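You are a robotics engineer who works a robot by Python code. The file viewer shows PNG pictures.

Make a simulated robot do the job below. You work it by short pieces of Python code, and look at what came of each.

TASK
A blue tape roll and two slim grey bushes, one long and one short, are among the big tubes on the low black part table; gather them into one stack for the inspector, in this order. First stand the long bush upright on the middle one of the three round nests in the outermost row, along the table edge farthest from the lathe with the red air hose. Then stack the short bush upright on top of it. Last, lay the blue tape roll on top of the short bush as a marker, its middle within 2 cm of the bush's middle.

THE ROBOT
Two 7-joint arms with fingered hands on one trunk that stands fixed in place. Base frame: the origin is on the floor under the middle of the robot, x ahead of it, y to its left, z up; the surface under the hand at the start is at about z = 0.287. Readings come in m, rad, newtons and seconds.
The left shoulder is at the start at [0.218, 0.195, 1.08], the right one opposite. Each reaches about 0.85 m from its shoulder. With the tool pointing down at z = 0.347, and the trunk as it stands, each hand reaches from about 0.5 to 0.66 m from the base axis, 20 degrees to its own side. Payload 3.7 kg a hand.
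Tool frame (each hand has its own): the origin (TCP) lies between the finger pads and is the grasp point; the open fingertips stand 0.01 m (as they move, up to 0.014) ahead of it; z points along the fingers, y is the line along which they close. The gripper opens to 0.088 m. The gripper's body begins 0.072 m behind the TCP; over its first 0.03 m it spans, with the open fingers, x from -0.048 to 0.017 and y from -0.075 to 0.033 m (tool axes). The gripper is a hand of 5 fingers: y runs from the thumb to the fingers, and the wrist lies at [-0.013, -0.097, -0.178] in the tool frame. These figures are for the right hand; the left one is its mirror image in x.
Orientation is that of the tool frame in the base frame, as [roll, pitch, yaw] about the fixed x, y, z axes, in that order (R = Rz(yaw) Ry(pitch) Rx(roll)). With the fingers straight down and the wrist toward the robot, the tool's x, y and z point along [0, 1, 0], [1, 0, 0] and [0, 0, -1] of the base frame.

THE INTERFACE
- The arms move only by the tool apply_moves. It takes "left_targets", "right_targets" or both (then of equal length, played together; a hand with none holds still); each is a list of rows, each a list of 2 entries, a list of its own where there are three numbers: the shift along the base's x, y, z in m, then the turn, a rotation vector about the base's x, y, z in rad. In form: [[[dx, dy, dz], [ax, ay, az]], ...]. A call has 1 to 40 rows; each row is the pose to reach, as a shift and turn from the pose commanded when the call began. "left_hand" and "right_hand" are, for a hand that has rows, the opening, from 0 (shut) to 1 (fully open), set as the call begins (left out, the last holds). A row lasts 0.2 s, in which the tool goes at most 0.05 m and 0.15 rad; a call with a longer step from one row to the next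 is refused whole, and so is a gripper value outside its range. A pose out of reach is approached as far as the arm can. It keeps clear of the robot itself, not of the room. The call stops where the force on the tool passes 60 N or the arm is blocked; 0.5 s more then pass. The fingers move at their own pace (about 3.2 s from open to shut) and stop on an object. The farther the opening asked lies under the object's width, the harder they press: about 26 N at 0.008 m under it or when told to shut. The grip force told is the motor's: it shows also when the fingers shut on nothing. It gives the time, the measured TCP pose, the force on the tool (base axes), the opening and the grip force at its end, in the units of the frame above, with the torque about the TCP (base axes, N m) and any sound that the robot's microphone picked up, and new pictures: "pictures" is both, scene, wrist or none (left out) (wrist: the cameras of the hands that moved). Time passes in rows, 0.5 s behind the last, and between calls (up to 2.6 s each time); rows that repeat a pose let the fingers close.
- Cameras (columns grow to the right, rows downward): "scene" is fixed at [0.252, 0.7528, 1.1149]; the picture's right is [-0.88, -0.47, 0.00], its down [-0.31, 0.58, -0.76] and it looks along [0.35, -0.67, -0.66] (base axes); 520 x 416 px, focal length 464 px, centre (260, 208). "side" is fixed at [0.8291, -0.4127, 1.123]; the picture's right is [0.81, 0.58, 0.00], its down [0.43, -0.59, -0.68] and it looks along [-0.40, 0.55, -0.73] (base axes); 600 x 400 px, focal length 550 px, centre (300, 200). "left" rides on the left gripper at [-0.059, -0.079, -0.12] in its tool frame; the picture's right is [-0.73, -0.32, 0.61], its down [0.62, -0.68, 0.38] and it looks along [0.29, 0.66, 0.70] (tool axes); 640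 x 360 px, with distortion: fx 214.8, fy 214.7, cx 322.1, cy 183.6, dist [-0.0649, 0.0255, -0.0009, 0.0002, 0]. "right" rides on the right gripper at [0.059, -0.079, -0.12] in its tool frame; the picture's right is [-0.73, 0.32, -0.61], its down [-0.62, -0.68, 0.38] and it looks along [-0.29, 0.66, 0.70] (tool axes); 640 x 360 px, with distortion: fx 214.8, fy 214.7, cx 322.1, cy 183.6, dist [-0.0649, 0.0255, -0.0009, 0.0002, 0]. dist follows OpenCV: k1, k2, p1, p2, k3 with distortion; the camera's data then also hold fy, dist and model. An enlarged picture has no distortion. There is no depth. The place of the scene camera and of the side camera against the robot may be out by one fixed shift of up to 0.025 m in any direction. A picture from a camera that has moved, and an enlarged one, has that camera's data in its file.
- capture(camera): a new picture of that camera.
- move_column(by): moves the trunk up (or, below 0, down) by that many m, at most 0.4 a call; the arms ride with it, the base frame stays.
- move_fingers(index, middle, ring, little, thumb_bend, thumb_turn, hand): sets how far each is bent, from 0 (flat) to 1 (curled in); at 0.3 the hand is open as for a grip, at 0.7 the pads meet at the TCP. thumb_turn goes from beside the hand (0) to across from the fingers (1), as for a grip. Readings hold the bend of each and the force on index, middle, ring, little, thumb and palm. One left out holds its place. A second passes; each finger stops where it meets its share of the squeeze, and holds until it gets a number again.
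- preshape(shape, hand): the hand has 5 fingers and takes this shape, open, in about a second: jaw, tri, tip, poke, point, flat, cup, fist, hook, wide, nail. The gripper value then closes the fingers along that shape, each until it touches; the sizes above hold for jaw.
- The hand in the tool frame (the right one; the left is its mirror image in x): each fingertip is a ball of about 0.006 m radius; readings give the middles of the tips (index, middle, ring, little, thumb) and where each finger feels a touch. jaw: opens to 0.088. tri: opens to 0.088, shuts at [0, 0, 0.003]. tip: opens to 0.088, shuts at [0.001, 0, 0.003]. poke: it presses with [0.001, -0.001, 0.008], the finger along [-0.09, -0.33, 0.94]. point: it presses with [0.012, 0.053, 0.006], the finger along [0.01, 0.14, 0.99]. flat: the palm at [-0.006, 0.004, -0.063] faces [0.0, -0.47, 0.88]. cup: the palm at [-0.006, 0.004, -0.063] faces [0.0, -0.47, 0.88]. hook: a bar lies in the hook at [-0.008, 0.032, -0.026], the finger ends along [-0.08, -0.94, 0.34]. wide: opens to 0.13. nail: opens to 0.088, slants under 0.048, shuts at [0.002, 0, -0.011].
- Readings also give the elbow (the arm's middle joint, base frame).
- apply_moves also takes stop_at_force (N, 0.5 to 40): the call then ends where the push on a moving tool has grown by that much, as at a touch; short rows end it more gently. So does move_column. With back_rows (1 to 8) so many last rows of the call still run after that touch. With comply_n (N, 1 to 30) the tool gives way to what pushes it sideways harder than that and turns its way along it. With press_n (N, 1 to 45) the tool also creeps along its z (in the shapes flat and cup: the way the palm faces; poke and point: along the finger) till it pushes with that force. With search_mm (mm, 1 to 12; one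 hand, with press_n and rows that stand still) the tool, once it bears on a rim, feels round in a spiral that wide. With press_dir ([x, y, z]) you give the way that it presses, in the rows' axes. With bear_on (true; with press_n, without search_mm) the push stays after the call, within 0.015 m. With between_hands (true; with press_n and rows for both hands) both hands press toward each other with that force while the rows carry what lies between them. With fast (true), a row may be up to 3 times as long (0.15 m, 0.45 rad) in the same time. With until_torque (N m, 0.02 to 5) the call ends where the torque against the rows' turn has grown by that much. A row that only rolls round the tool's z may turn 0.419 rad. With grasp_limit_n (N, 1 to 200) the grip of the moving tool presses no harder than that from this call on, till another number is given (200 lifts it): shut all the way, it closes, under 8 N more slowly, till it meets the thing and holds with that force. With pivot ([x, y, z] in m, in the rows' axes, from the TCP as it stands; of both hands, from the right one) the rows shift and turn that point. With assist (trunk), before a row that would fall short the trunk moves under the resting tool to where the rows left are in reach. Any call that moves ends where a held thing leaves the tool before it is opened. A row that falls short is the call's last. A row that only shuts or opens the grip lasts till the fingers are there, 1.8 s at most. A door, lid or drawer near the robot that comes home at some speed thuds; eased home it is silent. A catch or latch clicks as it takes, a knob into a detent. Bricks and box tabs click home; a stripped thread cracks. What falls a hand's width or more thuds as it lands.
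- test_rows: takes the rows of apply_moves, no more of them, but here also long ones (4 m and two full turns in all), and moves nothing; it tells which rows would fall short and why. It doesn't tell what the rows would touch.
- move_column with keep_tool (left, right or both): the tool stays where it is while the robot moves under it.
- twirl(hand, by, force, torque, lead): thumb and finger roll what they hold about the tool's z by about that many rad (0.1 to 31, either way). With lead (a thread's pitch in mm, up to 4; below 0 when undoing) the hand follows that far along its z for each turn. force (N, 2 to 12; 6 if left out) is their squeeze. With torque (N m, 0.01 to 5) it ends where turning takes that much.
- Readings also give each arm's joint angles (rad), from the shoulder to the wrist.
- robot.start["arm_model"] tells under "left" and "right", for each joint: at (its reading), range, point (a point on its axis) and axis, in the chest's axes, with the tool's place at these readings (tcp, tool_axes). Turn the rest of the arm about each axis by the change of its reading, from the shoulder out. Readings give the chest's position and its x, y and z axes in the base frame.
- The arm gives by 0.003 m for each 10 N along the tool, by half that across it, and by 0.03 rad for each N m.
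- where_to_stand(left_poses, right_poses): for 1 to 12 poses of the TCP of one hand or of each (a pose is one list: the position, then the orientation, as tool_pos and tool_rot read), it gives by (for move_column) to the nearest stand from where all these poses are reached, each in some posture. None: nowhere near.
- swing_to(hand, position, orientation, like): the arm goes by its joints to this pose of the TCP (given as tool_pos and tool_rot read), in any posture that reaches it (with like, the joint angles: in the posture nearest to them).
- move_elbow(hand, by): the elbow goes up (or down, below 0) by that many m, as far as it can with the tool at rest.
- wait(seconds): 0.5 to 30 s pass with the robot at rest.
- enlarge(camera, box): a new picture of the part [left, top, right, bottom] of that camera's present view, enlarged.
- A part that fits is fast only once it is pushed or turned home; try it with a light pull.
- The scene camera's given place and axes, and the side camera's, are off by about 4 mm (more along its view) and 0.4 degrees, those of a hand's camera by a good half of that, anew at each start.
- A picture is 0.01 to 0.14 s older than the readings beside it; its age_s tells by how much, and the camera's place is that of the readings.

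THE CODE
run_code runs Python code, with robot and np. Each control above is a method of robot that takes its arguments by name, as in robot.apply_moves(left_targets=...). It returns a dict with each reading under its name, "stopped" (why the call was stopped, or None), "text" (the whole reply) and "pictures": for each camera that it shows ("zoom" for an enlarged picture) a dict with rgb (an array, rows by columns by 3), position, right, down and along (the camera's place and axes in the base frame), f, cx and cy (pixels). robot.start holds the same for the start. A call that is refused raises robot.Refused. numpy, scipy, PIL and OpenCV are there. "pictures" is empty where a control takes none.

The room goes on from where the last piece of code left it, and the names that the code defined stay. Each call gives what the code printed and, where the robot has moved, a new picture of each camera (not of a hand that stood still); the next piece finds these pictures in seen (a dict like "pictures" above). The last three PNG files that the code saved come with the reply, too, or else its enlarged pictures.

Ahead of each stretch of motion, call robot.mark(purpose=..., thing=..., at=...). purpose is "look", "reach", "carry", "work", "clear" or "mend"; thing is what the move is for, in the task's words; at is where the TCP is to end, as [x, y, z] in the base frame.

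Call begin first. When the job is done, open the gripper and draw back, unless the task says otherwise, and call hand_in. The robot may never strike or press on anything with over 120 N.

Request:
begin()

```text
The code runs in /workdir/runs/start0.
t: 0.0
left_tool_pos: [0.3663, 0.2288, 0.6227]
left_tool_rot: [-3.141, 0.001, 1.571]
left_contact_force: [-1.1, 0.6, 0.6]
left_wrist_torque: [0.02, 0.0, 0.01]
left_width: 0.0878
left_gripper_force: 0.0
left_shape: jaw
left_bend: [0.3, 0.3, 0.3, 0.3, 0.3, 0.97]
left_finger forces: [0.0, 0.1, 0.0, 0.0, 0.0, 0.0]
left_fingertips: [[-0.0047, 0.0485, 0.002], [0.0085, 0.0501, 0.0028], [0.0237, 0.0501, 0.0004], [0.0368, 0.0479, -0.0165], [-0.0002, -0.049, 0.0009]]
left_joint angles: [-0.354, 0.297, 0.038, 2.403, 0.037, -0.794, 0.274]
left_elbow: [-0.0271, 0.2927, 0.8725]
right_tool_pos: [0.5046, -0.1773, 0.7114]
right_tool_rot: [3.14, 0.0, 1.571]
right_contact_force: [0.2, -0.6, -0.3]
right_wrist_torque: [-0.03, 0.0, 0.01]
right_width: 0.0877
right_gripper_force: 0.1
right_shape: jaw
right_bend: [0.3, 0.3, 0.3, 0.3, 0.3, 0.97]
right_finger forces: [0.1, 0.0, 0.0, 0.0, 0.1, 0.0]
right_fingertips: [[0.0053, 0.0493, 0.0021], [-0.0095, 0.0503, 0.0036], [-0.0234, 0.0507, 0.0], [-0.0365, 0.048, -0.016], [0.0001, -0.05, 0.0007]]
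right_joint angles: [0.284, 0.339, -0.182, 2.47, 0.035, -1.461, 0.377]
right_elbow: [0.1456, -0.2998, 0.7698]
trunk travel left (down, up): [-0.107, 0.308]
chest position: [0.2019, -0.0008, 1.0917]
chest axes: [[0.8191, 0.0, -0.5736], [0.0, 1.0, 0.0], [0.5736, 0.0, 0.8191]]
at 0 s; pictures: scene, right, left, side
```

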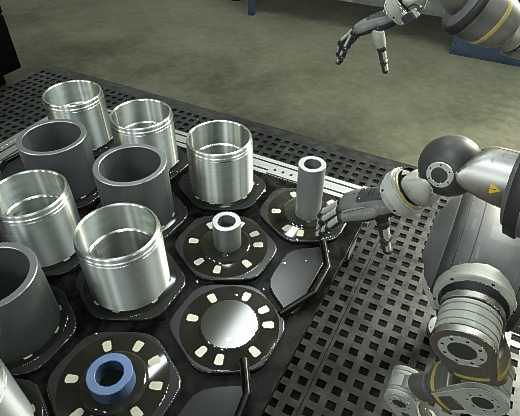

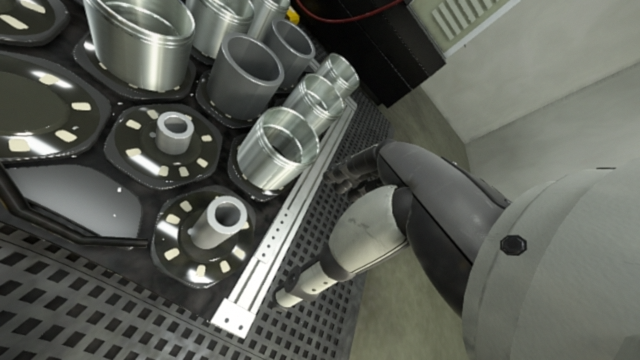

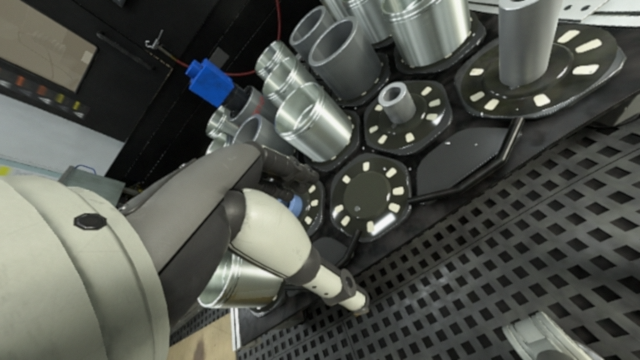

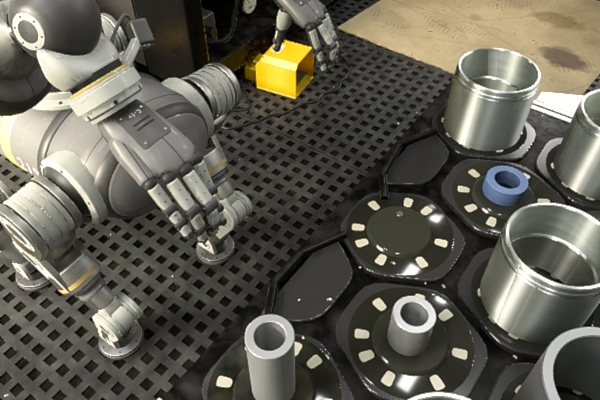

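```python
from PIL import Image
import cv2
print(robot.start.keys())
for k,v in robot.start['pictures'].items():
    print(k,{a:(b if a!='rgb' else b.shape) for a,b in v.items()})
print(robot.start['arm_model'])
for k in ['scene','side']:
    Image.fromarray(robot.start['pictures'][k]['rgb']).resize((robot.start['pictures'][k]['rgb'].shape[1]*2,robot.start['pictures'][k]['rgb'].shape[0]*2),Image.LANCZOS).save(k+'2.png')
```

```text
dict_keys(['stopped', 'text', 't', 'left_tool_pos', 'left_tool_rot', 'left_contact_force', 'left_wrist_torque', 'left_width', 'left_gripper_force', 'left_shape', 'left_bend', 'left_finger forces', 'left_fingertips', 'left_joint angles', 'left_elbow', 'right_tool_pos', 'right_tool_rot', 'right_contact_force', 'right_wrist_torque', 'right_width', 'right_gripper_force', 'right_shape', 'right_bend', 'right_finger forces', 'right_fingertips', 'right_joint angles', 'right_elbow', 'trunk travel left (down, up)', 'chest position', 'chest axes', 'pictures', 'arm_model'])
scene {'position': array([0.252 , 0.7528, 1.1149]), 'right': array([-0.8845, -0.4666,  0.    ]), 'down': array([-0.3059,  0.5798, -0.7552]), 'along': array([ 0.3523, -0.6679, -0.6555]), 'f': 464.3, 'cx': 260.0, 'cy': 208.0, 'age_s': 0.067, 'rgb': (416, 520, 3)}
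right {'position': array([ 0.4259, -0.1177,  0.8319]), 'right': array([ 0.3239, -0.7243,  0.6086]), 'down': array([-0.6819, -0.6246, -0.3805]), 'along': array([ 0.6557, -0.2918, -0.6964]), 'f': 214.8, 'cx': 322.1, 'cy': 183.6, 'fy': 214.7, 'dist': array([-0.0649,  0.0255, -0.0009,  0.0002,  0.    ]), 'model': 'radial', 'age_s': 0.042, 'rgb': (360, 640, 3)}
left {'position': array([0.2856, 0.1703, 0.7421]), 'right': array([-0.323 , -0.7261, -0.607 ]), 'down': array([-0.6816,  0.6235, -0.3832]), 'along': array([ 0.6566,  0.2899, -0.6963]), 'f': 214.8, 'cx': 322.1, 'cy': 183.6, 'fy': 214.7, 'dist': array([-0.0649,  0.0255, -0.0009,  0.0002,  0.    ]), 'model': 'radial', 'age_s': 0.027, 'rgb': (360, 640, 3)}
side {'position': array([ 0.8291, -0.4127,  1.123 ]), 'right': array([0.8121, 0.5835, 0.    ]), 'down': array([ 0.4274, -0.5949, -0.6807]), 'along': array([-0.3972,  0.5529, -0.7325]), 'f': 549.5, 'cx': 300.0, 'cy': 200.0, 'age_s': 0.094, 'rgb': (400, 600, 3)}
{'left': {'at': [-0.35448, 0.29758, 0.03752, 2.40332, 0.03613, -0.7943, 0.27332], 'range': [[-1.15192, 2.96706], [-0.40143, 2.56563], [-2.56563, 2.56563], [0.03491, 2.51327], [-2.86234, 2.86234], [-2.00713, 2.00713], [-3.00197, 3.00197]], 'point': [[0.02, 0.125, 0.0], [0.02, 0.195, 0.0], [-0.0131, 0.2243, -0.0895], [-0.0622, 0.2936, -0.3085], [0.0384, 0.2814, -0.2911], [0.2219, 0.2412, -0.1999], [0.2743, 0.2412, -0.2169]], 'axis': [[0.0, -1.0, 0.0], [0.9378, 0.0, -0.3471], [0.3318, -0.2932, 0.8966], [-0.0664, -0.9554, -0.2878], [-0.8788, 0.1926, -0.4367], [-0.0834, -0.9628, -0.2569], [-0.9511, 0.0, 0.309]], 'slides': [False, False, False, False, False, False, False], 'tcp': [0.4033, 0.2286, -0.29], 'tool_axes': [[0.0, 1.0, 0.0001], [0.8191, 0.0, 0.5736], [0.5736, 0.0001, -0.8191]]}, 'right': {'at': [0.28501, 0.33772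, -0.18239, 2.46982, 0.03473, -1.46102, 0.37682], 'range': [[-1.15192, 2.96706], [-0.40143, 2.56563], [-2.56563, 2.56563], [0.03491, 2.51327], [-2.86234, 2.86234], [-2.00713, 2.00713], [-3.00197, 3.00197]], 'point': [[0.02, -0.125, 0.0], [0.02, -0.195, 0.0], [0.0465, -0.2281, -0.0904], [0.1371, -0.3002, -0.2948], [0.203, -0.2664, -0.2235], [0.2845, -0.1899, -0.047], [0.3368, -0.1899, -0.064]], 'axis': [[0.0, -1.0, 0.0], [-0.9596, 0.0, -0.2812], [0.2654, -0.3314, -0.9054], [0.0824, -0.9278, 0.3637], [0.3901, 0.3659, 0.8449], [0.1141, -0.9298, 0.3499], [0.9509, 0.0002, -0.3096]], 'slides': [False, False, False, False, False, False, False], 'tcp': [0.4658, -0.1773, -0.1372], 'tool_axes': [[-0.0003, 1.0, -0.0001], [0.8195, 0.0003, 0.5731], [0.5731, 0.0001, -0.8195]]}}
at 0 s; pictures: scene2.png, side2.png
```

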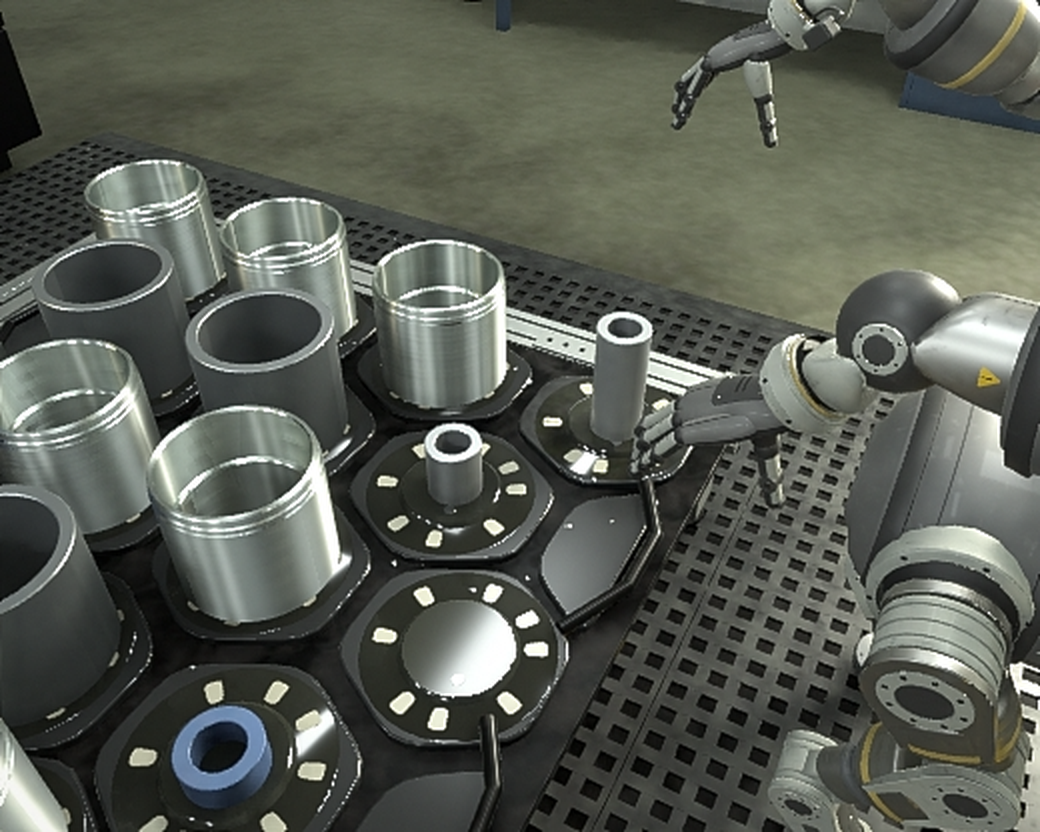

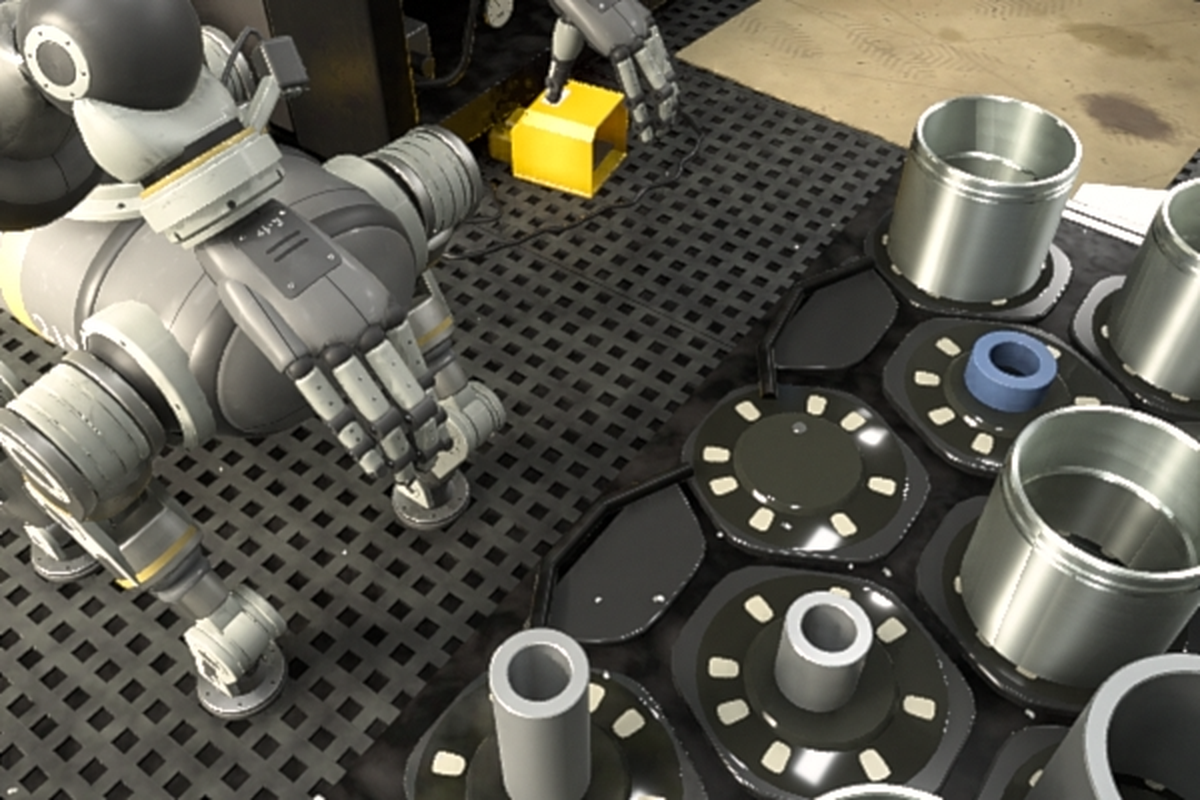

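```python
Z={}
def zoom(name,cam,box,save=True):
    r=robot.enlarge(camera=cam,box=box)
    p=r['pictures']['zoom']
    Z[name]=p
    if save: Image.fromarray(p['rgb']).save(name+'.png')
    print(name,p['rgb'].shape,p['f'],p['cx'],p['cy'],p['along'])
    return p
zoom('side_nest','side',[340,180,470,290])
zoom('scene_nest','scene',[165,275,295,385])
zoom('left_nest','left',[320,140,430,250])
```

```text
side_nest (400, 600, 3) 1998.2 -81.8 72.7 [-0.3972  0.5529 -0.7325]
scene_nest (416, 520, 3) 1755.8 373.5 -253.4 [ 0.3523 -0.6679 -0.6555]
left_nest (358, 640, 3) 686.1 147.4 141.5 [ 0.6566  0.2899 -0.6963]
at 0 s; pictures: side_nest.png, scene_nest.png, left_nest.png
```

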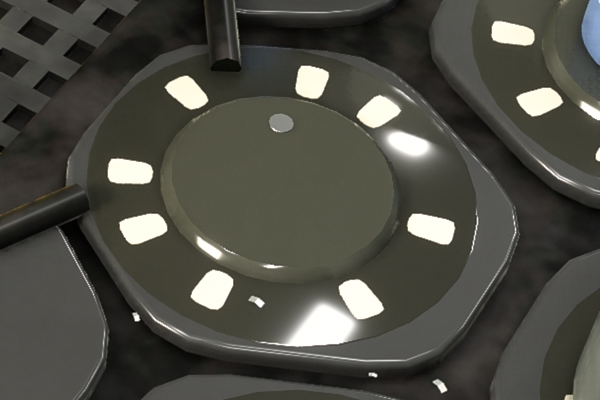

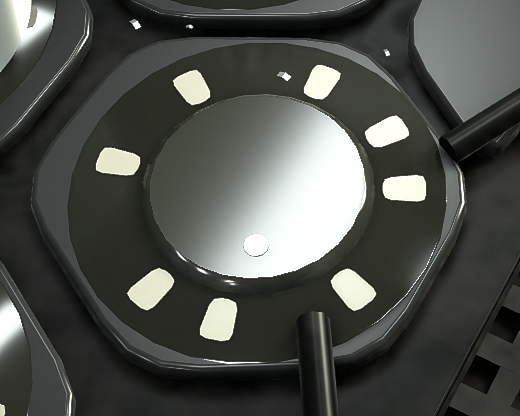

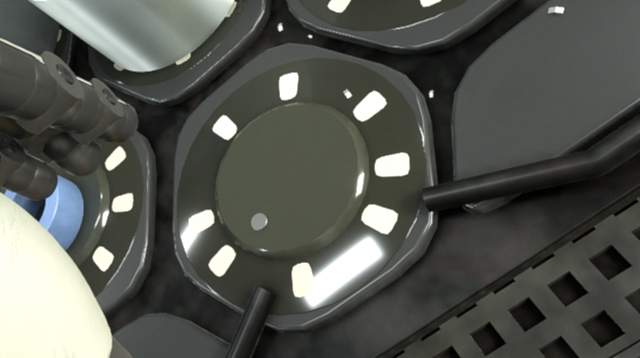

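```python
zoom('side_long','side',[220,300,320,400])
zoom('scene_long','scene',[260,145,360,245])
zoom('right_long','right',[150,180,260,290])
```

```text
side_long (400, 600, 3) 2198.0 420.0 -400.0 [-0.3972  0.5529 -0.7325]
scene_long (416, 520, 3) 1931.4 52.0 262.1 [ 0.3523 -0.6679 -0.6555]
right_long (358, 640, 3) 671.2 697.7 11.2 [ 0.6557 -0.2918 -0.6964]
at 0 s; pictures: side_long.png, scene_long.png, right_long.png
```

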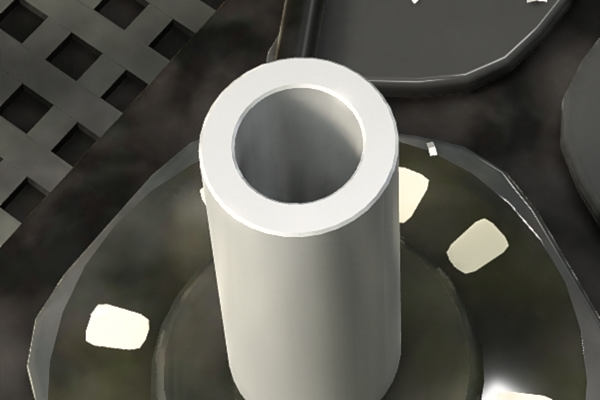

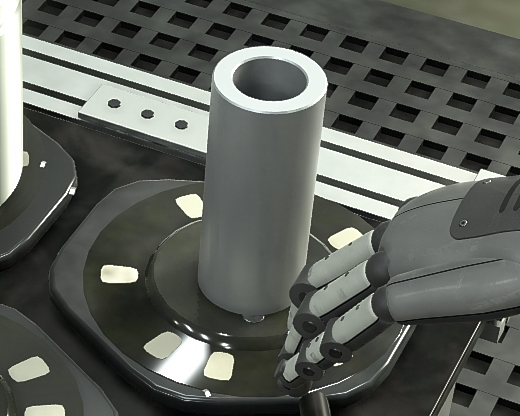

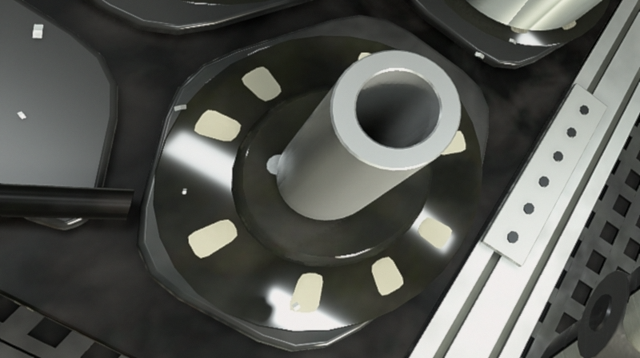

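```python
zoom('side_short','side',[360,280,460,380])
zoom('scene_short','scene',[180,195,280,295])
zoom('right_short','right',[115,90,225,200])
```

```text
side_short (400, 600, 3) 2198.0 -140.0 -320.0 [-0.3972  0.5529 -0.7325]
scene_short (416, 520, 3) 1931.4 384.8 54.1 [ 0.3523 -0.6679 -0.6555]
right_short (358, 640, 3) 671.7 811.4 304.3 [ 0.6557 -0.2918 -0.6964]
at 0 s; pictures: side_short.png, scene_short.png, right_short.png
```

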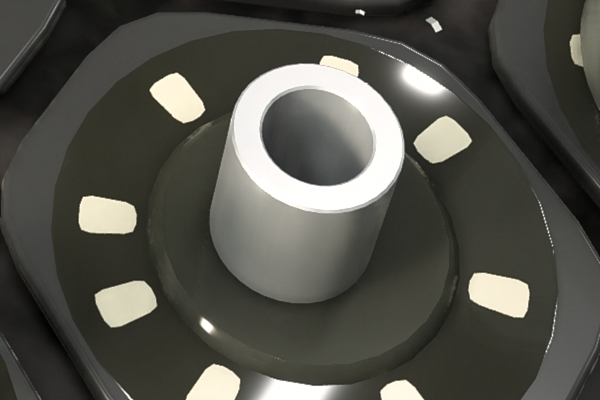

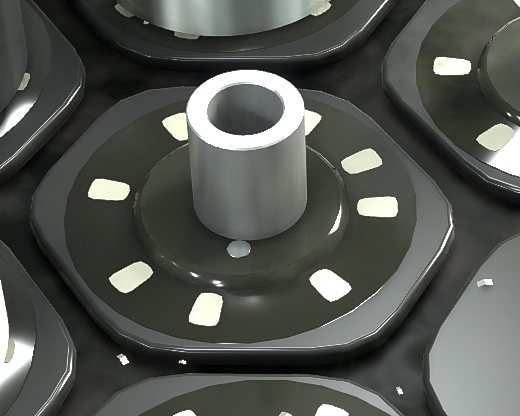

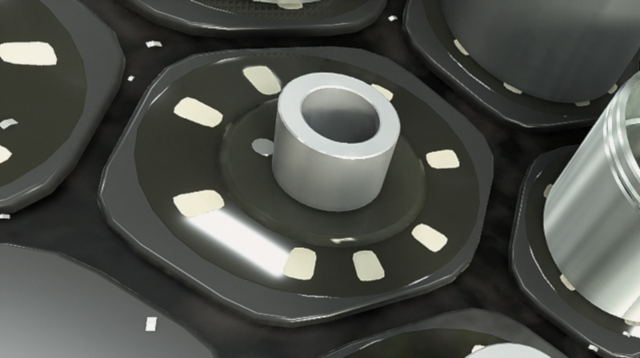

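```python
zoom('side_tape','side',[455,140,555,240])
zoom('scene_tape','scene',[60,316,160,416])
zoom('left_all','left',[330,0,640,250])
```

```text
side_tape (400, 600, 3) 2198.0 -520.0 240.0 [-0.3972  0.5529 -0.7325]
scene_tape (416, 520, 3) 1931.4 884.0 -449.3 [ 0.3523 -0.6679 -0.6555]
left_all (358, 640, 3) 296.4 165.7 263.2 [ 0.6566  0.2899 -0.6963]
at 0 s; pictures: side_tape.png, scene_tape.png, left_all.png
```

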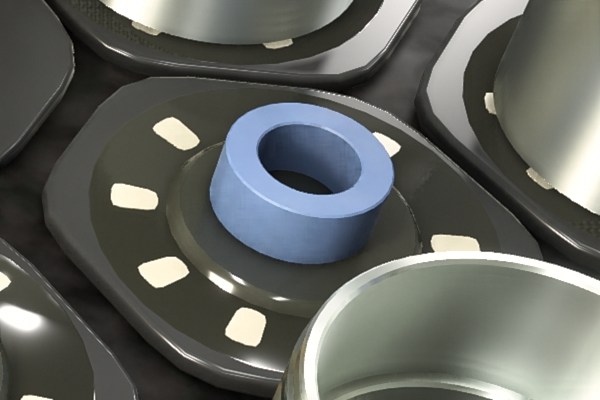

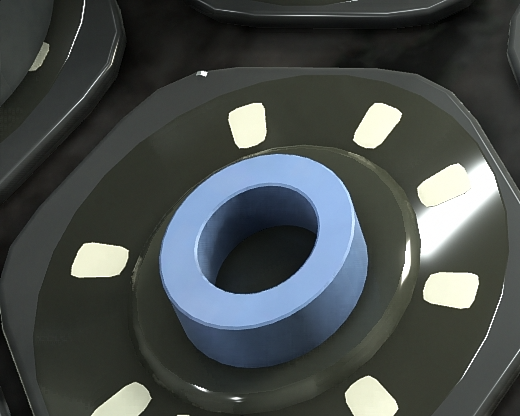

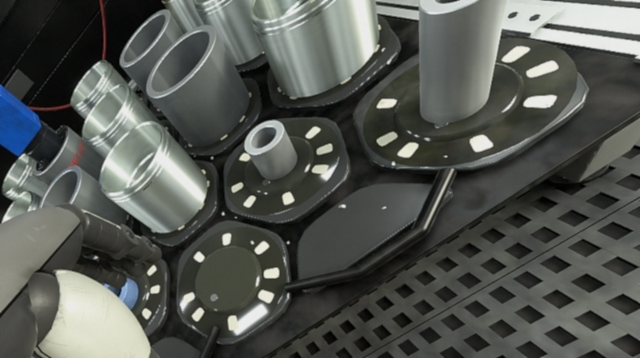

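```python
zoom('left_short','left',[355,65,465,165])
zoom('left_long','left',[450,0,640,130])
zoom('right_nest','right',[0,40,130,170])
def ray(p,u,v):
    d=p['right']*(u-p['cx'])/p['f']+p['down']*(v-p['cy'])/p.get('fy',p['f'])+p['along']
    return np.array(p['position']),d/np.linalg.norm(d)
def tri(obs):
    A=np.zeros((3,3));b=np.zeros(3)
    for p,u,v in obs:
        o,d=ray(p,u,v);M=np.eye(3)-np.outer(d,d);A+=M;b+=M@o
    X=np.linalg.solve(A,b)
    res=[np.linalg.norm(np.cross(X-ray(p,u,v)[0],ray(p,u,v)[1])) for p,u,v in obs]
    return X.round(4),np.round(res,4)
print(Z['left_nest'].keys())
print('dot',tri([(Z['side_nest'],281,123),(Z['scene_nest'],256,245)]))
print('dot',tri([(Z['side_nest'],281,123),(Z['scene_nest'],256,245),(Z['left_nest'],259,221)]))
print('long',tri([(Z['side_long'],299,145),(Z['scene_long'],270,79)]),tri([(Z['side_long'],299,145),(Z['scene_long'],270,79),(Z['right_long'],397,108)]))
print('short',tri([(Z['side_short'],318,136),(Z['scene_short'],246,108)]),tri([(Z['side_short'],318,136),(Z['scene_short'],246,108),(Z['right_short'],340,114)]))
print('tape',tri([(Z['side_tape'],310,159),(Z['scene_tape'],258,239)]))
```

```text
left_short (358, 640, 3) 739.9 8.3 422.5 [ 0.6566  0.2899 -0.6963]
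left_long (358, 640, 3) 561.8 -258.9 499.2 [ 0.6566  0.2899 -0.6963]
right_nest (358, 640, 3) 565.7 904.9 393.3 [ 0.6557 -0.2918 -0.6964]
dict_keys(['position', 'right', 'down', 'along', 'f', 'cx', 'cy', 'age_s', 'rgb'])
dot (array([0.5618, 0.3042, 0.2876]), array([0.0011, 0.0011]))
dot (array([0.5638, 0.3027, 0.2899]), array([0.0003, 0.004 , 0.0042]))
long (array([ 0.5754, -0.1333,  0.4469]), array([0.0018, 0.0018])) (array([ 0.5774, -0.1361,  0.4481]), array([0.0027, 0.0037, 0.0041]))
short (array([0.7065, 0.066 , 0.3627]), array([0.0016, 0.0016])) (array([0.7083, 0.0645, 0.364 ]), array([0.0013, 0.0036, 0.0037]))
tape (array([0.7078, 0.4872, 0.3217]), array([0.0011, 0.0011]))
at 0 s; pictures: left_short.png, left_long.png, right_nest.png
```

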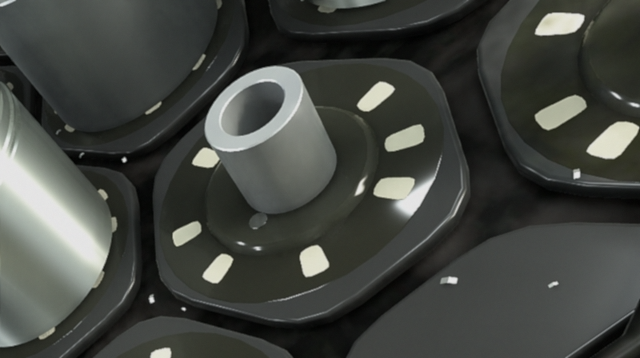

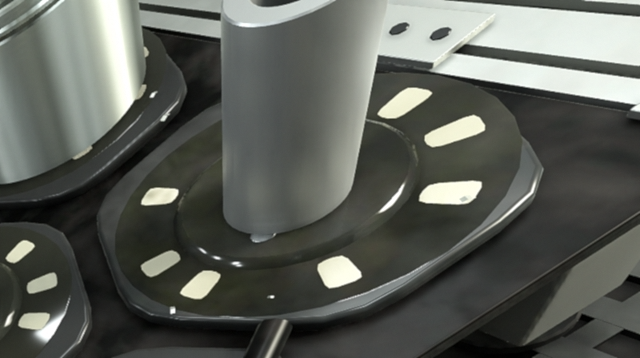

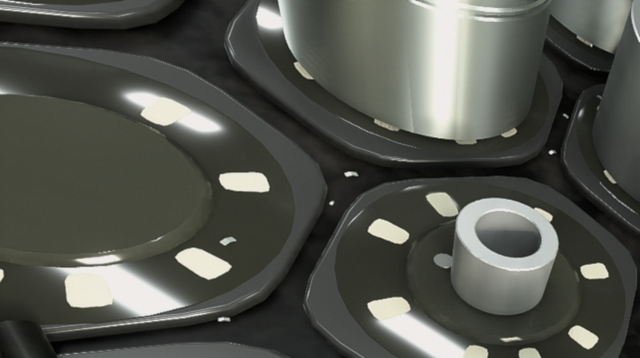

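```python
from scipy.optimize import least_squares
from scipy.spatial.transform import Rotation as Rot
from scipy import ndimage as ndi
def onz(p,u,v,z):
    o,d=ray(p,u,v);return o+d*(z-o[2])/d[2]
man={
'side_nest':[(186,92),(312,81),(378,111),(431,229),(361,299),(212,289),(143,228),(130,171)],
'scene_nest':[(191,87),(322,81),(387,131),(405,188),(353,289),(218,319),(150,289),(118,161)],
'left_nest':[(289,86),(370,105),(392,164),(379,219),(222,261),(225,127)],
'side_short':[(177,97),(108,215),(126,303),(499,294),(442,139)],
'scene_short':[(108,190),(131,277),(206,309),(330,285),(377,207),(362,160)],
'right_short':[(198,111),(262,80),(442,159),(430,237),(368,265)],
'left_short':[(376,96),(405,138),(394,188),(314,261),(217,268),(187,234)],
'side_long':[(117,326),(477,246)],
'scene_long':[(119,273),(162,345),(219,365)],
'right_long':[(261,83),(217,125),(212,238),(387,276),(435,233)],
'left_long':[(405,103),(454,131),(450,193),(339,271),(200,285),(160,263),(160,197)],
'right_nest':[(245,182),(203,263)],
'side_tape':[(175,133),(134,196),(163,271),(245,326)],
'scene_tape':[(247,125),(377,125),(451,289),(100,260),(443,185)],
}
obs=[]
for n,pts in man.items():
    p=Z[n];g=p['rgb'].astype(float).mean(2)
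    for (u,v) in pts:
        c=np.median(g[v-3:v+4,u-3:u+4])
        u0,v0=max(u-45,0),max(v-40,0)
        w=g[v0:v+40,u0:u+45]
        bg=np.percentile(w,30)
        lab,_=ndi.label(w>(c+bg)/2)
        m=lab==lab[v-v0,u-u0]
        vv,uu=ndi.center_of_mass(m);uu+=u0+0.5;vv+=v0+0.5
        if np.hypot(uu-u,vv-v)>2.5:
            print('keep manual',n,u,v,uu,vv);uu,vv=u+.3,v+.3
        obs.append((n,uu,vv,onz(p,uu,vv,0.28)))
pts=[];ob=[]
for n,u,v,X in obs:
    for i,P in enumerate(pts):
        if np.linalg.norm(P-X)<0.022: break
    else:
        pts.append(X);i=len(pts)-1
    ob.append((n,u,v,i))
for i,P in enumerate(pts):
    oo=[(Z[n],u,v) for n,u,v,j in ob if j==i]
    print(i,[n for n,u,v,j in ob if j==i], tri(oo) if len(oo)>1 else P)
```

```text
keep manual left_short 394 188 404.67726657645466 192.71650879566982
keep manual scene_long 162 345 178.90883977900552 357.13025924351894
keep manual scene_tape 443 185 454.2901200873362 195.15529475982532
0 ['side_nest', 'scene_nest'] (array([0.5048, 0.2998, 0.2804]), array([0.0013, 0.0013]))
1 ['side_nest', 'scene_nest', 'left_nest'] (array([0.5602, 0.3473, 0.2824]), array([0.0002, 0.0036, 0.0037]))
2 ['side_nest', 'scene_nest'] (array([0.6002, 0.3498, 0.2805]), array([0.0011, 0.0011]))
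3 ['side_nest', 'scene_nest', 'left_nest'] (array([0.6635, 0.2892, 0.2838]), array([0.0004, 0.0042, 0.0044]))
4 ['side_nest', 'scene_nest', 'left_nest', 'right_nest'] (array([0.6549, 0.2236, 0.2838]), array([0.001 , 0.005 , 0.0039, 0.0018]))
5 ['side_nest', 'scene_nest', 'left_nest', 'right_nest'] (array([0.5896, 0.1842, 0.2834]), array([0.001 , 0.005 , 0.0041, 0.0015]))
6 ['side_nest', 'scene_nest', 'left_nest'] (array([0.5378, 0.1983, 0.2828]), array([0.0009, 0.0042, 0.0043]))
7 ['side_nest', 'scene_nest', 'left_nest'] (array([0.511 , 0.2279, 0.2823]), array([0.001 , 0.0039, 0.004 ]))
8 ['side_short', 'scene_short', 'left_short'] (array([0.6362, 0.0964, 0.2847]), array([0.0006, 0.0051, 0.0051]))
9 ['side_short', 'scene_short', 'left_short'] (array([0.6407, 0.0277, 0.2854]), array([0.0007, 0.0053, 0.0053]))
10 ['side_short', 'scene_short', 'right_short', 'left_short'] (array([ 0.6687, -0.003 ,  0.2854]), array([0.0019, 0.0061, 0.0023, 0.0049]))
11 ['side_short', 'scene_short'] (array([0.7906, 0.0943, 0.2816]), array([0.001, 0.001]))
12 ['side_short', 'scene_short', 'right_short', 'left_short'] (array([0.7417, 0.1446, 0.2851]), array([0.0014, 0.0057, 0.0024, 0.0045]))
13 ['scene_short', 'right_short', 'left_short'] (array([0.691 , 0.1453, 0.283 ]), array([0.0055, 0.0011, 0.0045]))
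14 ['right_short'] [0.78967032 0.0220954  0.28      ]
15 ['right_short', 'left_short'] (array([ 0.7183, -0.0186,  0.29  ]), array([0.0015, 0.0015]))
16 ['side_long', 'left_long'] (array([ 0.509 , -0.1751,  0.2927]), array([0.0018, 0.0018]))
17 ['side_long', 'scene_long', 'right_long', 'left_long'] (array([ 0.6048, -0.0622,  0.2852]), array([0.0023, 0.0062, 0.0022, 0.0054]))
18 ['scene_long', 'left_long'] (array([ 0.6593, -0.1098,  0.2845]), array([0.0059, 0.0059]))
19 ['scene_long', 'right_long', 'left_long'] (array([ 0.5668, -0.0633,  0.2817]), array([0.0056, 0.0004, 0.0057]))
20 ['right_long', 'left_long'] (array([ 0.5082, -0.1085,  0.2921]), array([0.0008, 0.0008]))
21 ['right_long', 'left_long'] (array([ 0.5397, -0.2141,  0.2933]), array([0.001, 0.001]))
22 ['right_long', 'left_long'] (array([ 0.5811, -0.2247,  0.2945]), array([0.0009, 0.0009]))
23 ['side_tape'] [0.63568299 0.51108345 0.28      ]
24 ['side_tape', 'scene_tape'] (array([0.636 , 0.4512, 0.2803]), array([0.001, 0.001]))
25 ['side_tape', 'scene_tape'] (array([0.6714, 0.4106, 0.2807]), array([0.0006, 0.0006]))
26 ['side_tape', 'scene_tape'] (array([0.7207, 0.3997, 0.2805]), array([0.0009, 0.0009]))
27 ['scene_tape'] [0.77597237 0.42846696 0.28      ]
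28 ['scene_tape'] [0.78796796 0.51552916 0.28      ]
at 0 s; pictures: none, as the robot has not moved
```

```python
cams=['scene','side','left','right']
extra=[[('side_nest',281,123),('scene_nest',256,245),('left_nest',259,221)],
 [('scene_short',238.5,248.5),('right_short',262.5,147),('left_short',258.5,221),('right_nest',442.5,261)],
 [('side_long',299,145),('scene_long',270,79),('right_long',397,108)],
 [('side_short',318,136),('scene_short',246,108),('right_short',340,114),('left_short',253,108)],
 [('scene_long',114,103),('right_long',584,110)],
 ]
extra=extra[:4]
N=len(pts)
def corr(p,c,x):
    i=cams.index(c);dp=x[i*6:i*6+3].copy();R=Rot.from_rotvec(x[i*6+3:i*6+6]).as_matrix()
    if i<2: dp=dp+x[24:27]
    q=dict(p);q['position']=p['position']+dp
    for k in ['right','down','along']: q[k]=R@p[k]
    return q
def proj(p,X):
    d=np.asarray(X)-p['position'];z=d@p['along']
    return np.stack([p['cx']+p['f']*(d@p['right'])/z,p['cy']+p.get('fy',p['f'])*(d@p['down'])/z],-1)
def res(x):
    r=[]
    zc=x[27];P=x[28:28+2*N].reshape(N,2);E=x[28+2*N:].reshape(-1,3)
    C={n:corr(Z[n],n.split('_')[0],x) for n in man}
    for n,u,v,i in ob:
        r+=list((proj(C[n],[*P[i],zc])-[u,v])/0.8)
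    for e,X in zip(extra,E):
        for n,u,v in e: r+=list((proj(C[n],X)-[u+.3,v+.3])/1.5)
    for i in range(4):
        s=1 if i<2 else .55
        r+=list(x[i*6:i*6+3]/(0.003*s));r+=list(x[i*6+3:i*6+6]/(0.005*s))
    r+=list(x[24:27]/0.012)
    return np.array(r)
x0=np.concatenate([np.zeros(27),[0.285],np.array(pts)[:,:2].ravel(),np.array([tri([(Z[n],u,v) for n,u,v in e])[0] for e in extra]).ravel()])
s=least_squares(res,x0,loss='soft_l1');xc=s.x
print('rms',np.sqrt(np.mean(res(xc)**2)))
for i,c in enumerate(cams): print(c,xc[i*6:i*6+6].round(4))
print('shift',xc[24:27].round(4),'z',xc[27]);print(xc[28+2*N:].reshape(-1,3).round(4))
cov=np.linalg.inv(s.jac.T@s.jac);print(np.sqrt(np.diag(cov))[-12:].round(4))
from PIL import ImageDraw
def Rtool(r,h): return Rot.from_euler('xyz',r[h+'_tool_rot']).as_matrix()
def tips(r,h): return np.array(r[h+'_tool_pos'])+np.array(r[h+'_fingertips'])@Rtool(r,h).T
for name,cam,box,h in [('scene_lh','scene',[305,180,405,270],'left'),('scene_rh','scene',[320,10,410,90],'right'),('side_rh','side',[140,170,250,260],'right')]:
    p=corr(zoom(name,cam,box,False),cam,xc)
    im=Image.fromarray(p['rgb']);d=ImageDraw.Draw(im)
    for T in tips(robot.start,h):
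        u,v=proj(p,T);rr=0.006*p['f']/((T-p['position'])@p['along']);d.ellipse([u-rr,v-rr,u+rr,v+rr],outline='red')
    im.save(name+'.png')
```

```text
rms 0.3046978402957548
scene [ 0.0014  0.0004  0.0003 -0.0004  0.0035  0.0017]
side [-0.0012 -0.0007  0.0002  0.0013  0.0005  0.0021]
left [ 0.0002 -0.0002 -0.0012  0.0022  0.001  -0.0023]
right [-0.0002  0.0003  0.001   0.0007 -0.0002  0.0036]
shift [ 0.0029 -0.0054  0.0092] z 0.290443225990581
[[ 0.5626  0.2995  0.2973]
 [ 0.6924  0.1003  0.2973]
 [ 0.5776 -0.1381  0.4559]
 [ 0.7077  0.0621  0.3713]]
[0.0018 0.002  0.0026 0.0021 0.0018 0.0027 0.0017 0.0017 0.0022 0.002
 0.0018 0.0024]
scene_lh (416, 520, 3) 2145.9 -179.1 129.4 [ 0.3523 -0.6679 -0.6555]
scene_rh (416, 520, 3) 2414.2 -286.0 1029.6 [ 0.3523 -0.6679 -0.6555]
side_rh (400, 600, 3) 2442.2 766.7 133.3 [-0.3972  0.5529 -0.7325]
at 0 s; pictures: scene_lh.png, scene_rh.png, side_rh.png
```

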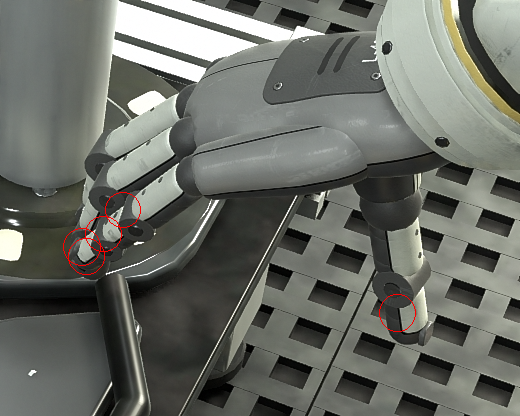

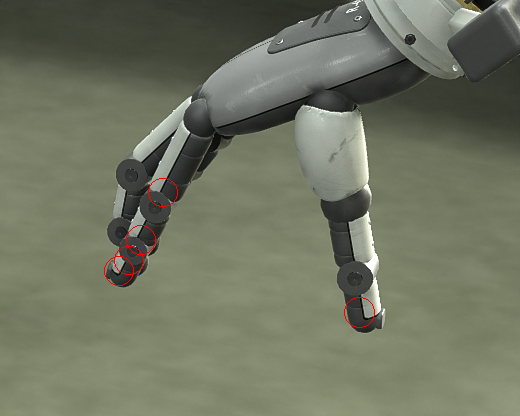

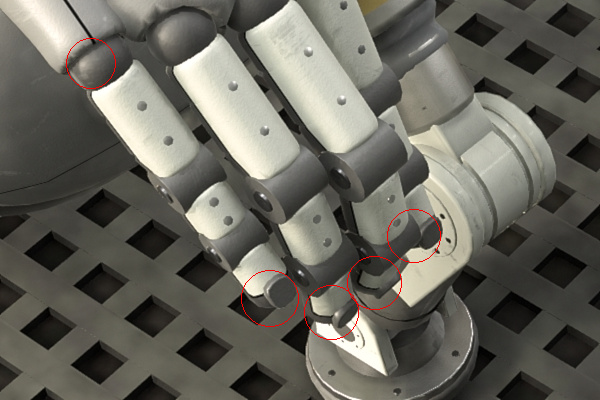

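```python
TL=tips(robot.start,'left');TR=tips(robot.start,'right')
tipobs=[('scene_lh',TL[4],407,327),('scene_rh',TR[4],362,319),('side_rh',TR[3],270,296),('side_rh',TR[2],333,317),('side_rh',TR[1],378,287)]
def res2(x):
    r=list(res(x))
    for n,T,u,v in tipobs:
        r+=list((proj(corr(Z[n],n.split('_')[0],x),T)-[u,v])/4)
    return np.array(r)
s=least_squares(res2,xc,loss='soft_l1');xc=s.x
print(res2(xc)[-10:].round(1))
for i,c in enumerate(cams): print(c,xc[i*6:i*6+6].round(4))
print('shift',xc[24:27].round(4),'z',xc[27]);print(xc[28+2*N:].reshape(-1,3).round(4))
def CZ(n): return corr(Z[n],n.split('_')[0],xc)
print('tape',tri([(CZ('side_tape'),310.3,159.3),(CZ('scene_tape'),258.3,239.3)]))
def circ(c,r,n=90):
    a=np.linspace(0,2*np.pi,n);return np.array(c)+r*np.stack([np.cos(a),np.sin(a),0*a],1)
def fitcirc(p,uv,z):
    P=np.array([onz(p,u,v,z) for u,v in uv])[:,:2]
    s=least_squares(lambda x:np.linalg.norm(P-x[:2],axis=1)-x[2],[*P.mean(0),0.03])
    return s.x.round(4),np.abs(s.fun).max().round(4)
E=xc[28+2*N:].reshape(-1,3);zn=E[0,2]
print('nest',fitcirc(CZ('scene_nest'),[(150,190),(366,185),(258,95),(255,279)],zn),fitcirc(CZ('side_nest'),[(170,175),(393,188),(280,97),(280,266)],zn))
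print('long o',fitcirc(CZ('side_long'),[(199,148),(399,148),(300,58),(298,236)],E[2,2]),'i',fitcirc(CZ('side_long'),[(235,146),(362,146),(300,87),(298,203)],E[2,2]))
print('short o',fitcirc(CZ('side_short'),[(231,132),(405,143),(318,64),(318,213)],E[3,2]),'i',fitcirc(CZ('side_short'),[(262,134),(373,139),(318,89),(318,185)],E[3,2]))
zt=tri([(CZ('side_tape'),310.3,159.3),(CZ('scene_tape'),258.3,239.3)])[0][2]
print('tape o',fitcirc(CZ('side_tape'),[(224,150),(394,172),(305,103),(315,218)],zt),'i',fitcirc(CZ('side_tape'),[(258,152),(362,167),(306,123),(314,195)],zt))
print('tape o',fitcirc(CZ('scene_tape'),[(160,260),(357,222),(275,154),(240,329)],zt))
def overlay(p,circles,name,sc=1):
    im=Image.fromarray(p['rgb']);im=im.resize((im.width*sc,im.height*sc),Image.LANCZOS);d=ImageDraw.Draw(im)
    for c,r in circles:
        for u,v in proj(p,circ(c,r))*sc: d.ellipse([u-.7,v-.7,u+.7,v+.7],fill='red')
    im.save(name+'.png')
S0=corr(robot.start['pictures']['scene'],'scene',xc);S1=corr(robot.start['pictures']['side'],'side',xc)
print('tube A',tri([(S0,117.5,231),(S1,557,245)]))
```

```text
[-1.5 -1.2  0.1 -0.1  0.4  1.2 -0.1 -0.5 -0.6 -0.5]
scene [ 0.0036 -0.0004  0.0007 -0.0003  0.0052  0.0009]
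side [-0.0028  0.0001 -0.0002  0.0012 -0.0001  0.0012]
left [ 0.0012 -0.0008 -0.0002  0.0015 -0.0001 -0.0034]
right [ 0.0003 -0.0001  0.0022  0.0004 -0.0011  0.0028]
shift [ 0.0041 -0.0065  0.0106] z 0.29275092116495116
[[ 0.5637  0.2981  0.2996]
 [ 0.6931  0.0992  0.2996]
 [ 0.5783 -0.1388  0.458 ]
 [ 0.7084  0.061   0.3735]]
tape (array([0.7089, 0.4813, 0.3338]), array([0.0004, 0.0004]))
nest (array([0.5831, 0.2632, 0.0603]), np.float64(0.0003)) (array([0.5829, 0.2629, 0.0602]), np.float64(0.0))
long o (array([ 0.5781, -0.1385,  0.0339]), np.float64(0.0002)) i (array([ 0.5778, -0.1385,  0.0218]), np.float64(0.0002))
short o (array([0.7086, 0.0611, 0.0341]), np.float64(0.0)) i (array([0.7084, 0.0612, 0.0219]), np.float64(0.0001))
tape o (array([0.7083, 0.4814, 0.0426]), np.float64(0.0001)) i (array([0.7088, 0.4821, 0.0263]), np.float64(0.0004))
tape o (array([0.7084, 0.4806, 0.0421]), np.float64(0.0002))
tube A (array([0.8473, 0.2618, 0.4469]), array([0.0029, 0.0029]))
at 0 s; pictures: none, as the robot has not moved
```

```python
LONG=np.array([0.578,-0.1385,0.457]);SHORT=np.array([0.7083,0.0614,0.3725]);TAPE=np.array([0.7082,0.4814,0.333]);NEST=np.array([0.5828,0.2633,0.2985])
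def Rdown(yaw,tilt=0):
    # yaw: heading of tool y in base xy; tilt>0: fingers lean forward
    R0=np.array([[0,1,0],[1,0,0],[0,0,-1.]])
    return Rot.from_euler('z',yaw,degrees=True).as_matrix()@Rot.from_euler('y',-tilt,degrees=True).as_matrix()@R0
def pose(p,R): return [*map(float,p),*map(float,Rot.from_matrix(R).as_euler('xyz'))]
def wts(h,ps):
    try:
        r=robot.where_to_stand(**{h+'_poses':ps})
    except robot.Refused as e: return 'REF '+str(e)
    return r['text']
print(wts('left',[pose(TAPE+[0,0,-.02],Rdown(30))]))
for h in ['left','right']:
  for nm,P in [('long',LONG+[0,0,-.03]),('nestL',NEST+[0,0,.128]),('short',SHORT+[0,0,-.03]),('tape',TAPE+[0,0,-.02])]:
    if h=='right' and nm=='tape': continue
    for yaw in [-45,-20,0,20,45]:
        print(h,nm,yaw,wts(h,[pose(P,Rdown(yaw))]).replace('\n',' | ')[:200])
```

```text
by: None
left long -45 by: None
left long -20 by: None
left long 0 by: None
left long 20 by: None
left long 45 by: None
left nestL -45 by: 0.0
left nestL -20 by: 0.0
left nestL 0 by: 0.0
left nestL 20 by: 0.0
left nestL 45 by: 0.0
left short -45 by: None
left short -20 by: None
left short 0 by: None
left short 20 by: None
left short 45 by: None
left tape -45 by: None
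left tape -20 by: None
left tape 0 by: None
left tape 20 by: None
left tape 45 by: None
right long -45 by: -0.1
right long -20 by: -0.1
right long 0 by: -0.1
right long 20 by: -0.1
right long 45 by: -0.1
right nestL -45 by: None
right nestL -20 by: None
right nestL 0 by: None
right nestL 20 by: -0.1
right nestL 45 by: -0.1
right short -45 by: None
right short -20 by: None
right short 0 by: None
right short 20 by: -0.1
right short 45 by: None
at 0 s; pictures: scene, side
```

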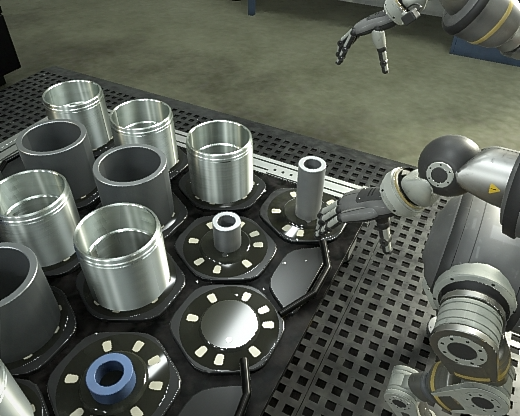

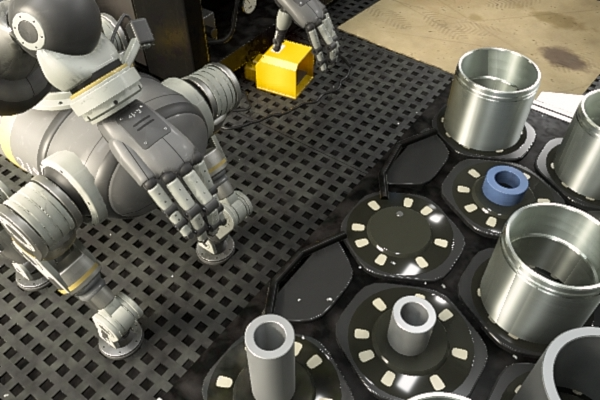

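```python
last=robot.start
def test(h,poses,r=None):
    r=r or last
    p0=np.array(r[h+'_tool_pos']);R0=Rtool(r,h)
    rows=[[list(map(float,np.array(p)-p0)),list(map(float,Rot.from_matrix(R@R0.T).as_rotvec()))] for p,R in poses]
    try: return robot.test_rows(**{h+'_targets':rows})['text']
    except robot.Refused as e: return 'REF '+str(e)
print(test('right',[(LONG+[0,0,.05],Rdown(0)),(LONG+[0,0,-.03],Rdown(0)),(NEST+[0,0,.128],Rdown(40))]))
print(test('left',[(LONG+[0,0,.05],Rdown(-40)),(LONG+[0,0,-.03],Rdown(-40)),(NEST+[0,0,.128],Rdown(0))]))
print(test('left',[(TAPE+[0,0,.15],Rdown(30)),(TAPE+[0,0,-.02],Rdown(30))]))
print(test('left',[(TAPE+[0,0,.15],Rdown(30,15)),(TAPE+[0,0,-.02],Rdown(30,15))]))
print(test('left',[(SHORT+[0,0,.15],Rdown(-15,0)),(SHORT+[0,0,-.025],Rdown(-15,0))]))
for tilt in [0,10,20,30,45]:
    print(tilt,wts('left',[pose(TAPE+[0,0,-.015],Rdown(30,tilt))]),wts('left',[pose(SHORT+[0,0,-.025],Rdown(-15,tilt))]),wts('right',[pose(SHORT+[0,0,-.025],Rdown(25,tilt))]))
AM=robot.start['arm_model']
def fk(h,q,full=False):
    m=AM[h];T=np.eye(4);P=[]
    for i in range(7):
        a=np.array(m['axis'][i]);a=a/np.linalg.norm(a);p=np.array(m['point'][i])
        P.append(T[:3,:3]@p+T[:3,3])
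        R=Rot.from_rotvec(a*(q[i]-m['at'][i])).as_matrix();A=np.eye(4);A[:3,:3]=R;A[:3,3]=p-R@p;T=T@A
    p=T[:3,:3]@np.array(m['tcp'])+T[:3,3];R=T[:3,:3]@np.array(m['tool_axes']).T
    return (p,R,np.array(P)) if full else (p,R)
Cp=np.array(last['chest position']);CR=np.array(last['chest axes']).T
p,R,P=fk('left',AM['left']['at'],True);print(Cp+CR@p,CR@R,(P@CR.T+Cp).round(3),np.linalg.norm(np.diff(P,axis=0),axis=1))
```

```text
right hand would fall short: row 3 (row 3: joint 2 at its end (1 is at the shoulder); short by 0.069 m and 0.105 rad; the last pose is in reach with the trunk moved by -0.1 m; with assist the robot looks for a place from which the rows are in reach)
right fingertips at the last pose, as now bent (base frame): [[0.617, 0.299, 0.425], [0.627, 0.289, 0.424], [0.636, 0.278, 0.427], [0.643, 0.267, 0.443], [0.545, 0.231, 0.426]]
every row is in reach
left fingertips at the last pose, as now bent (base frame): [[0.632, 0.258, 0.424], [0.633, 0.272, 0.423], [0.633, 0.286, 0.426], [0.631, 0.299, 0.442], [0.533, 0.263, 0.425]]
left hand would fall short: row 2 (row 2: the arm is stretched; short by 0.152 m and 0.0 rad; no clear posture reaches the last pose from here; with assist the robot looks for a place from which the rows are in reach)
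left fingertips at the last pose, as now bent (base frame): [[0.753, 0.501, 0.311], [0.747, 0.514, 0.31], [0.74, 0.526, 0.313], [0.732, 0.536, 0.329], [0.665, 0.456, 0.312]]
left hand would fall short: row 2 (row 2: the arm is stretched; short by 0.141 m and 0.0 rad; no clear posture reaches the last pose from here; with assist the robot looks for a place from which the rows are in reach)
left fingertips at the last pose, as now bent (base frame): [[0.752, 0.501, 0.324], [0.746, 0.514, 0.323], [0.738, 0.525, 0.326], [0.727, 0.533, 0.341], [0.666, 0.457, 0.299]]
left hand would fall short: row 2 (row 2: the arm is stretched; short by 0.06 m and 0.0 rad; the last pose is in reach with the trunk moved by -0.05 m; with assist the robot looks for a place from which the rows are in reach)
left fingertips at the last pose, as now bent (base frame): [[0.754, 0.044, 0.345], [0.759, 0.057, 0.344], [0.762, 0.07, 0.347], [0.764, 0.084, 0.363], [0.66, 0.074, 0.346]]
0 by: None by: None by: -0.1
10 by: None by: None by: -0.1
20 by: None by: None by: -0.1
30 by: None by: None by: None
45 by: None by: None by: None
[0.36589903 0.2278     0.62282812] [[ 5.7360000e-05  9.9994177e-01  1.8870896e-17]
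 [ 1.0000000e+00  0.0000000e+00  1.0000000e-04]
 [ 8.1910000e-05 -1.8870896e-17 -9.9994177e-01]] [[ 0.218  0.124  1.08 ]
 [ 0.218  0.194  1.08 ]
 [ 0.14   0.224  1.026]
 [-0.026  0.293  0.875]
 [ 0.066  0.281  0.831]
 [ 0.269  0.24   0.801]
 [ 0.302  0.24   0.757]] [0.07       0.09982159 0.2348921  0.10282004 0.20881985 0.05508866]
at 0 s; pictures: scene, side
```

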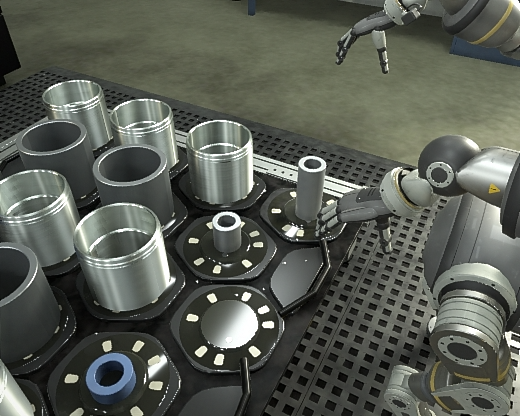

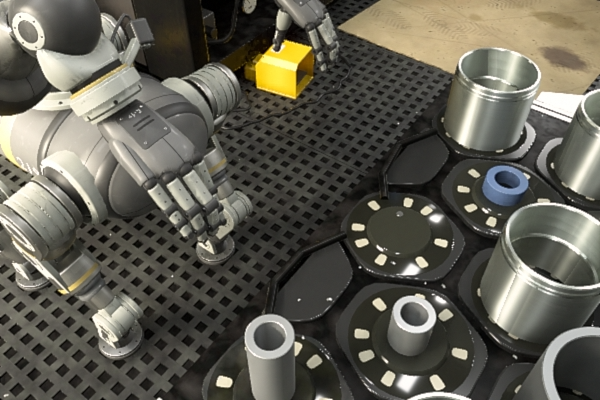

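```python
def ontoolx(p,u,v,r,h,x):
    o,d=ray(p,u,v);R=Rtool(r,h);o=R.T@(o-np.array(r[h+'_tool_pos']));d=R.T@d
    return (o+d*(x-o[0])/d[0]).round(4)
p=CZ('scene_rh')
for nm,u,v,x in [('th tip',362,319,0),('th IP',355,278,0.007),('th MCP',347,205,0),('th base',328,110,0),('ix tip',122,274,.005),('ix DIP',133,250,.012),('ix PIP',155,207,.015),('ix MCP',200,120,.01)]:
    print(nm,ontoolx(p,u,v,last,'right',x))
p=CZ('scene_lh')
for nm,u,v,x in [('th tip',407,327,0),('th IP',393,290,0.007),('th MCP',392,205,0)]:
    print(nm,ontoolx(p,u,v,last,'left',x))
zoom('side_lh','side',[255,0,365,80])
zoom('right_f','right',[250,120,450,320])
for yaw in [-20,-30,-40]:
    print(yaw,test('left',[([.47,.06,.56],Rdown(yaw/2)),(LONG+[0,0,.04],Rdown(yaw)),(LONG+[0,0,-.025],Rdown(yaw)),(LONG+[0,0,.04],Rdown(yaw)),(NEST+[0,0,.19],Rdown(0)),(NEST+[0,0,.128],Rdown(0))]))
```

```text
th tip [ 0.     -0.0499  0.0009]
th IP [ 0.007  -0.0457 -0.0179]
th MCP [ 0.     -0.0359 -0.0426]
th base [ 0.     -0.0222 -0.0768]
ix tip [0.005  0.0491 0.0012]
ix DIP [ 0.012   0.0435 -0.0127]
ix PIP [ 0.015   0.0358 -0.0331]
ix MCP [ 0.01    0.0239 -0.068 ]
th tip [ 0.     -0.0512  0.0019]
th IP [ 0.007  -0.0449 -0.0184]
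th MCP [ 0.     -0.0375 -0.0463]
side_lh (400, 600, 3) 2747.5 250.0 1000.0 [-0.3972  0.5529 -0.7325]
right_f (358, 640, 3) 371.9 269.3 112.7 [ 0.6557 -0.2918 -0.6964]
-20 every row is in reach
left fingertips at the last pose, as now bent (base frame): [[0.632, 0.258, 0.424], [0.633, 0.272, 0.423], [0.633, 0.286, 0.426], [0.631, 0.299, 0.442], [0.533, 0.263, 0.425]]
-30 every row is in reach
left fingertips at the last pose, as now bent (base frame): [[0.632, 0.258, 0.424], [0.633, 0.272, 0.423], [0.633, 0.286, 0.426], [0.631, 0.299, 0.442], [0.533, 0.263, 0.425]]
-40 every row is in reach
left fingertips at the last pose, as now bent (base frame): [[0.632, 0.258, 0.424], [0.633, 0.272, 0.423], [0.633, 0.286, 0.426], [0.631, 0.299, 0.442], [0.533, 0.263, 0.425]]
at 0 s; pictures: scene, side, side_lh.png, right_f.png
```

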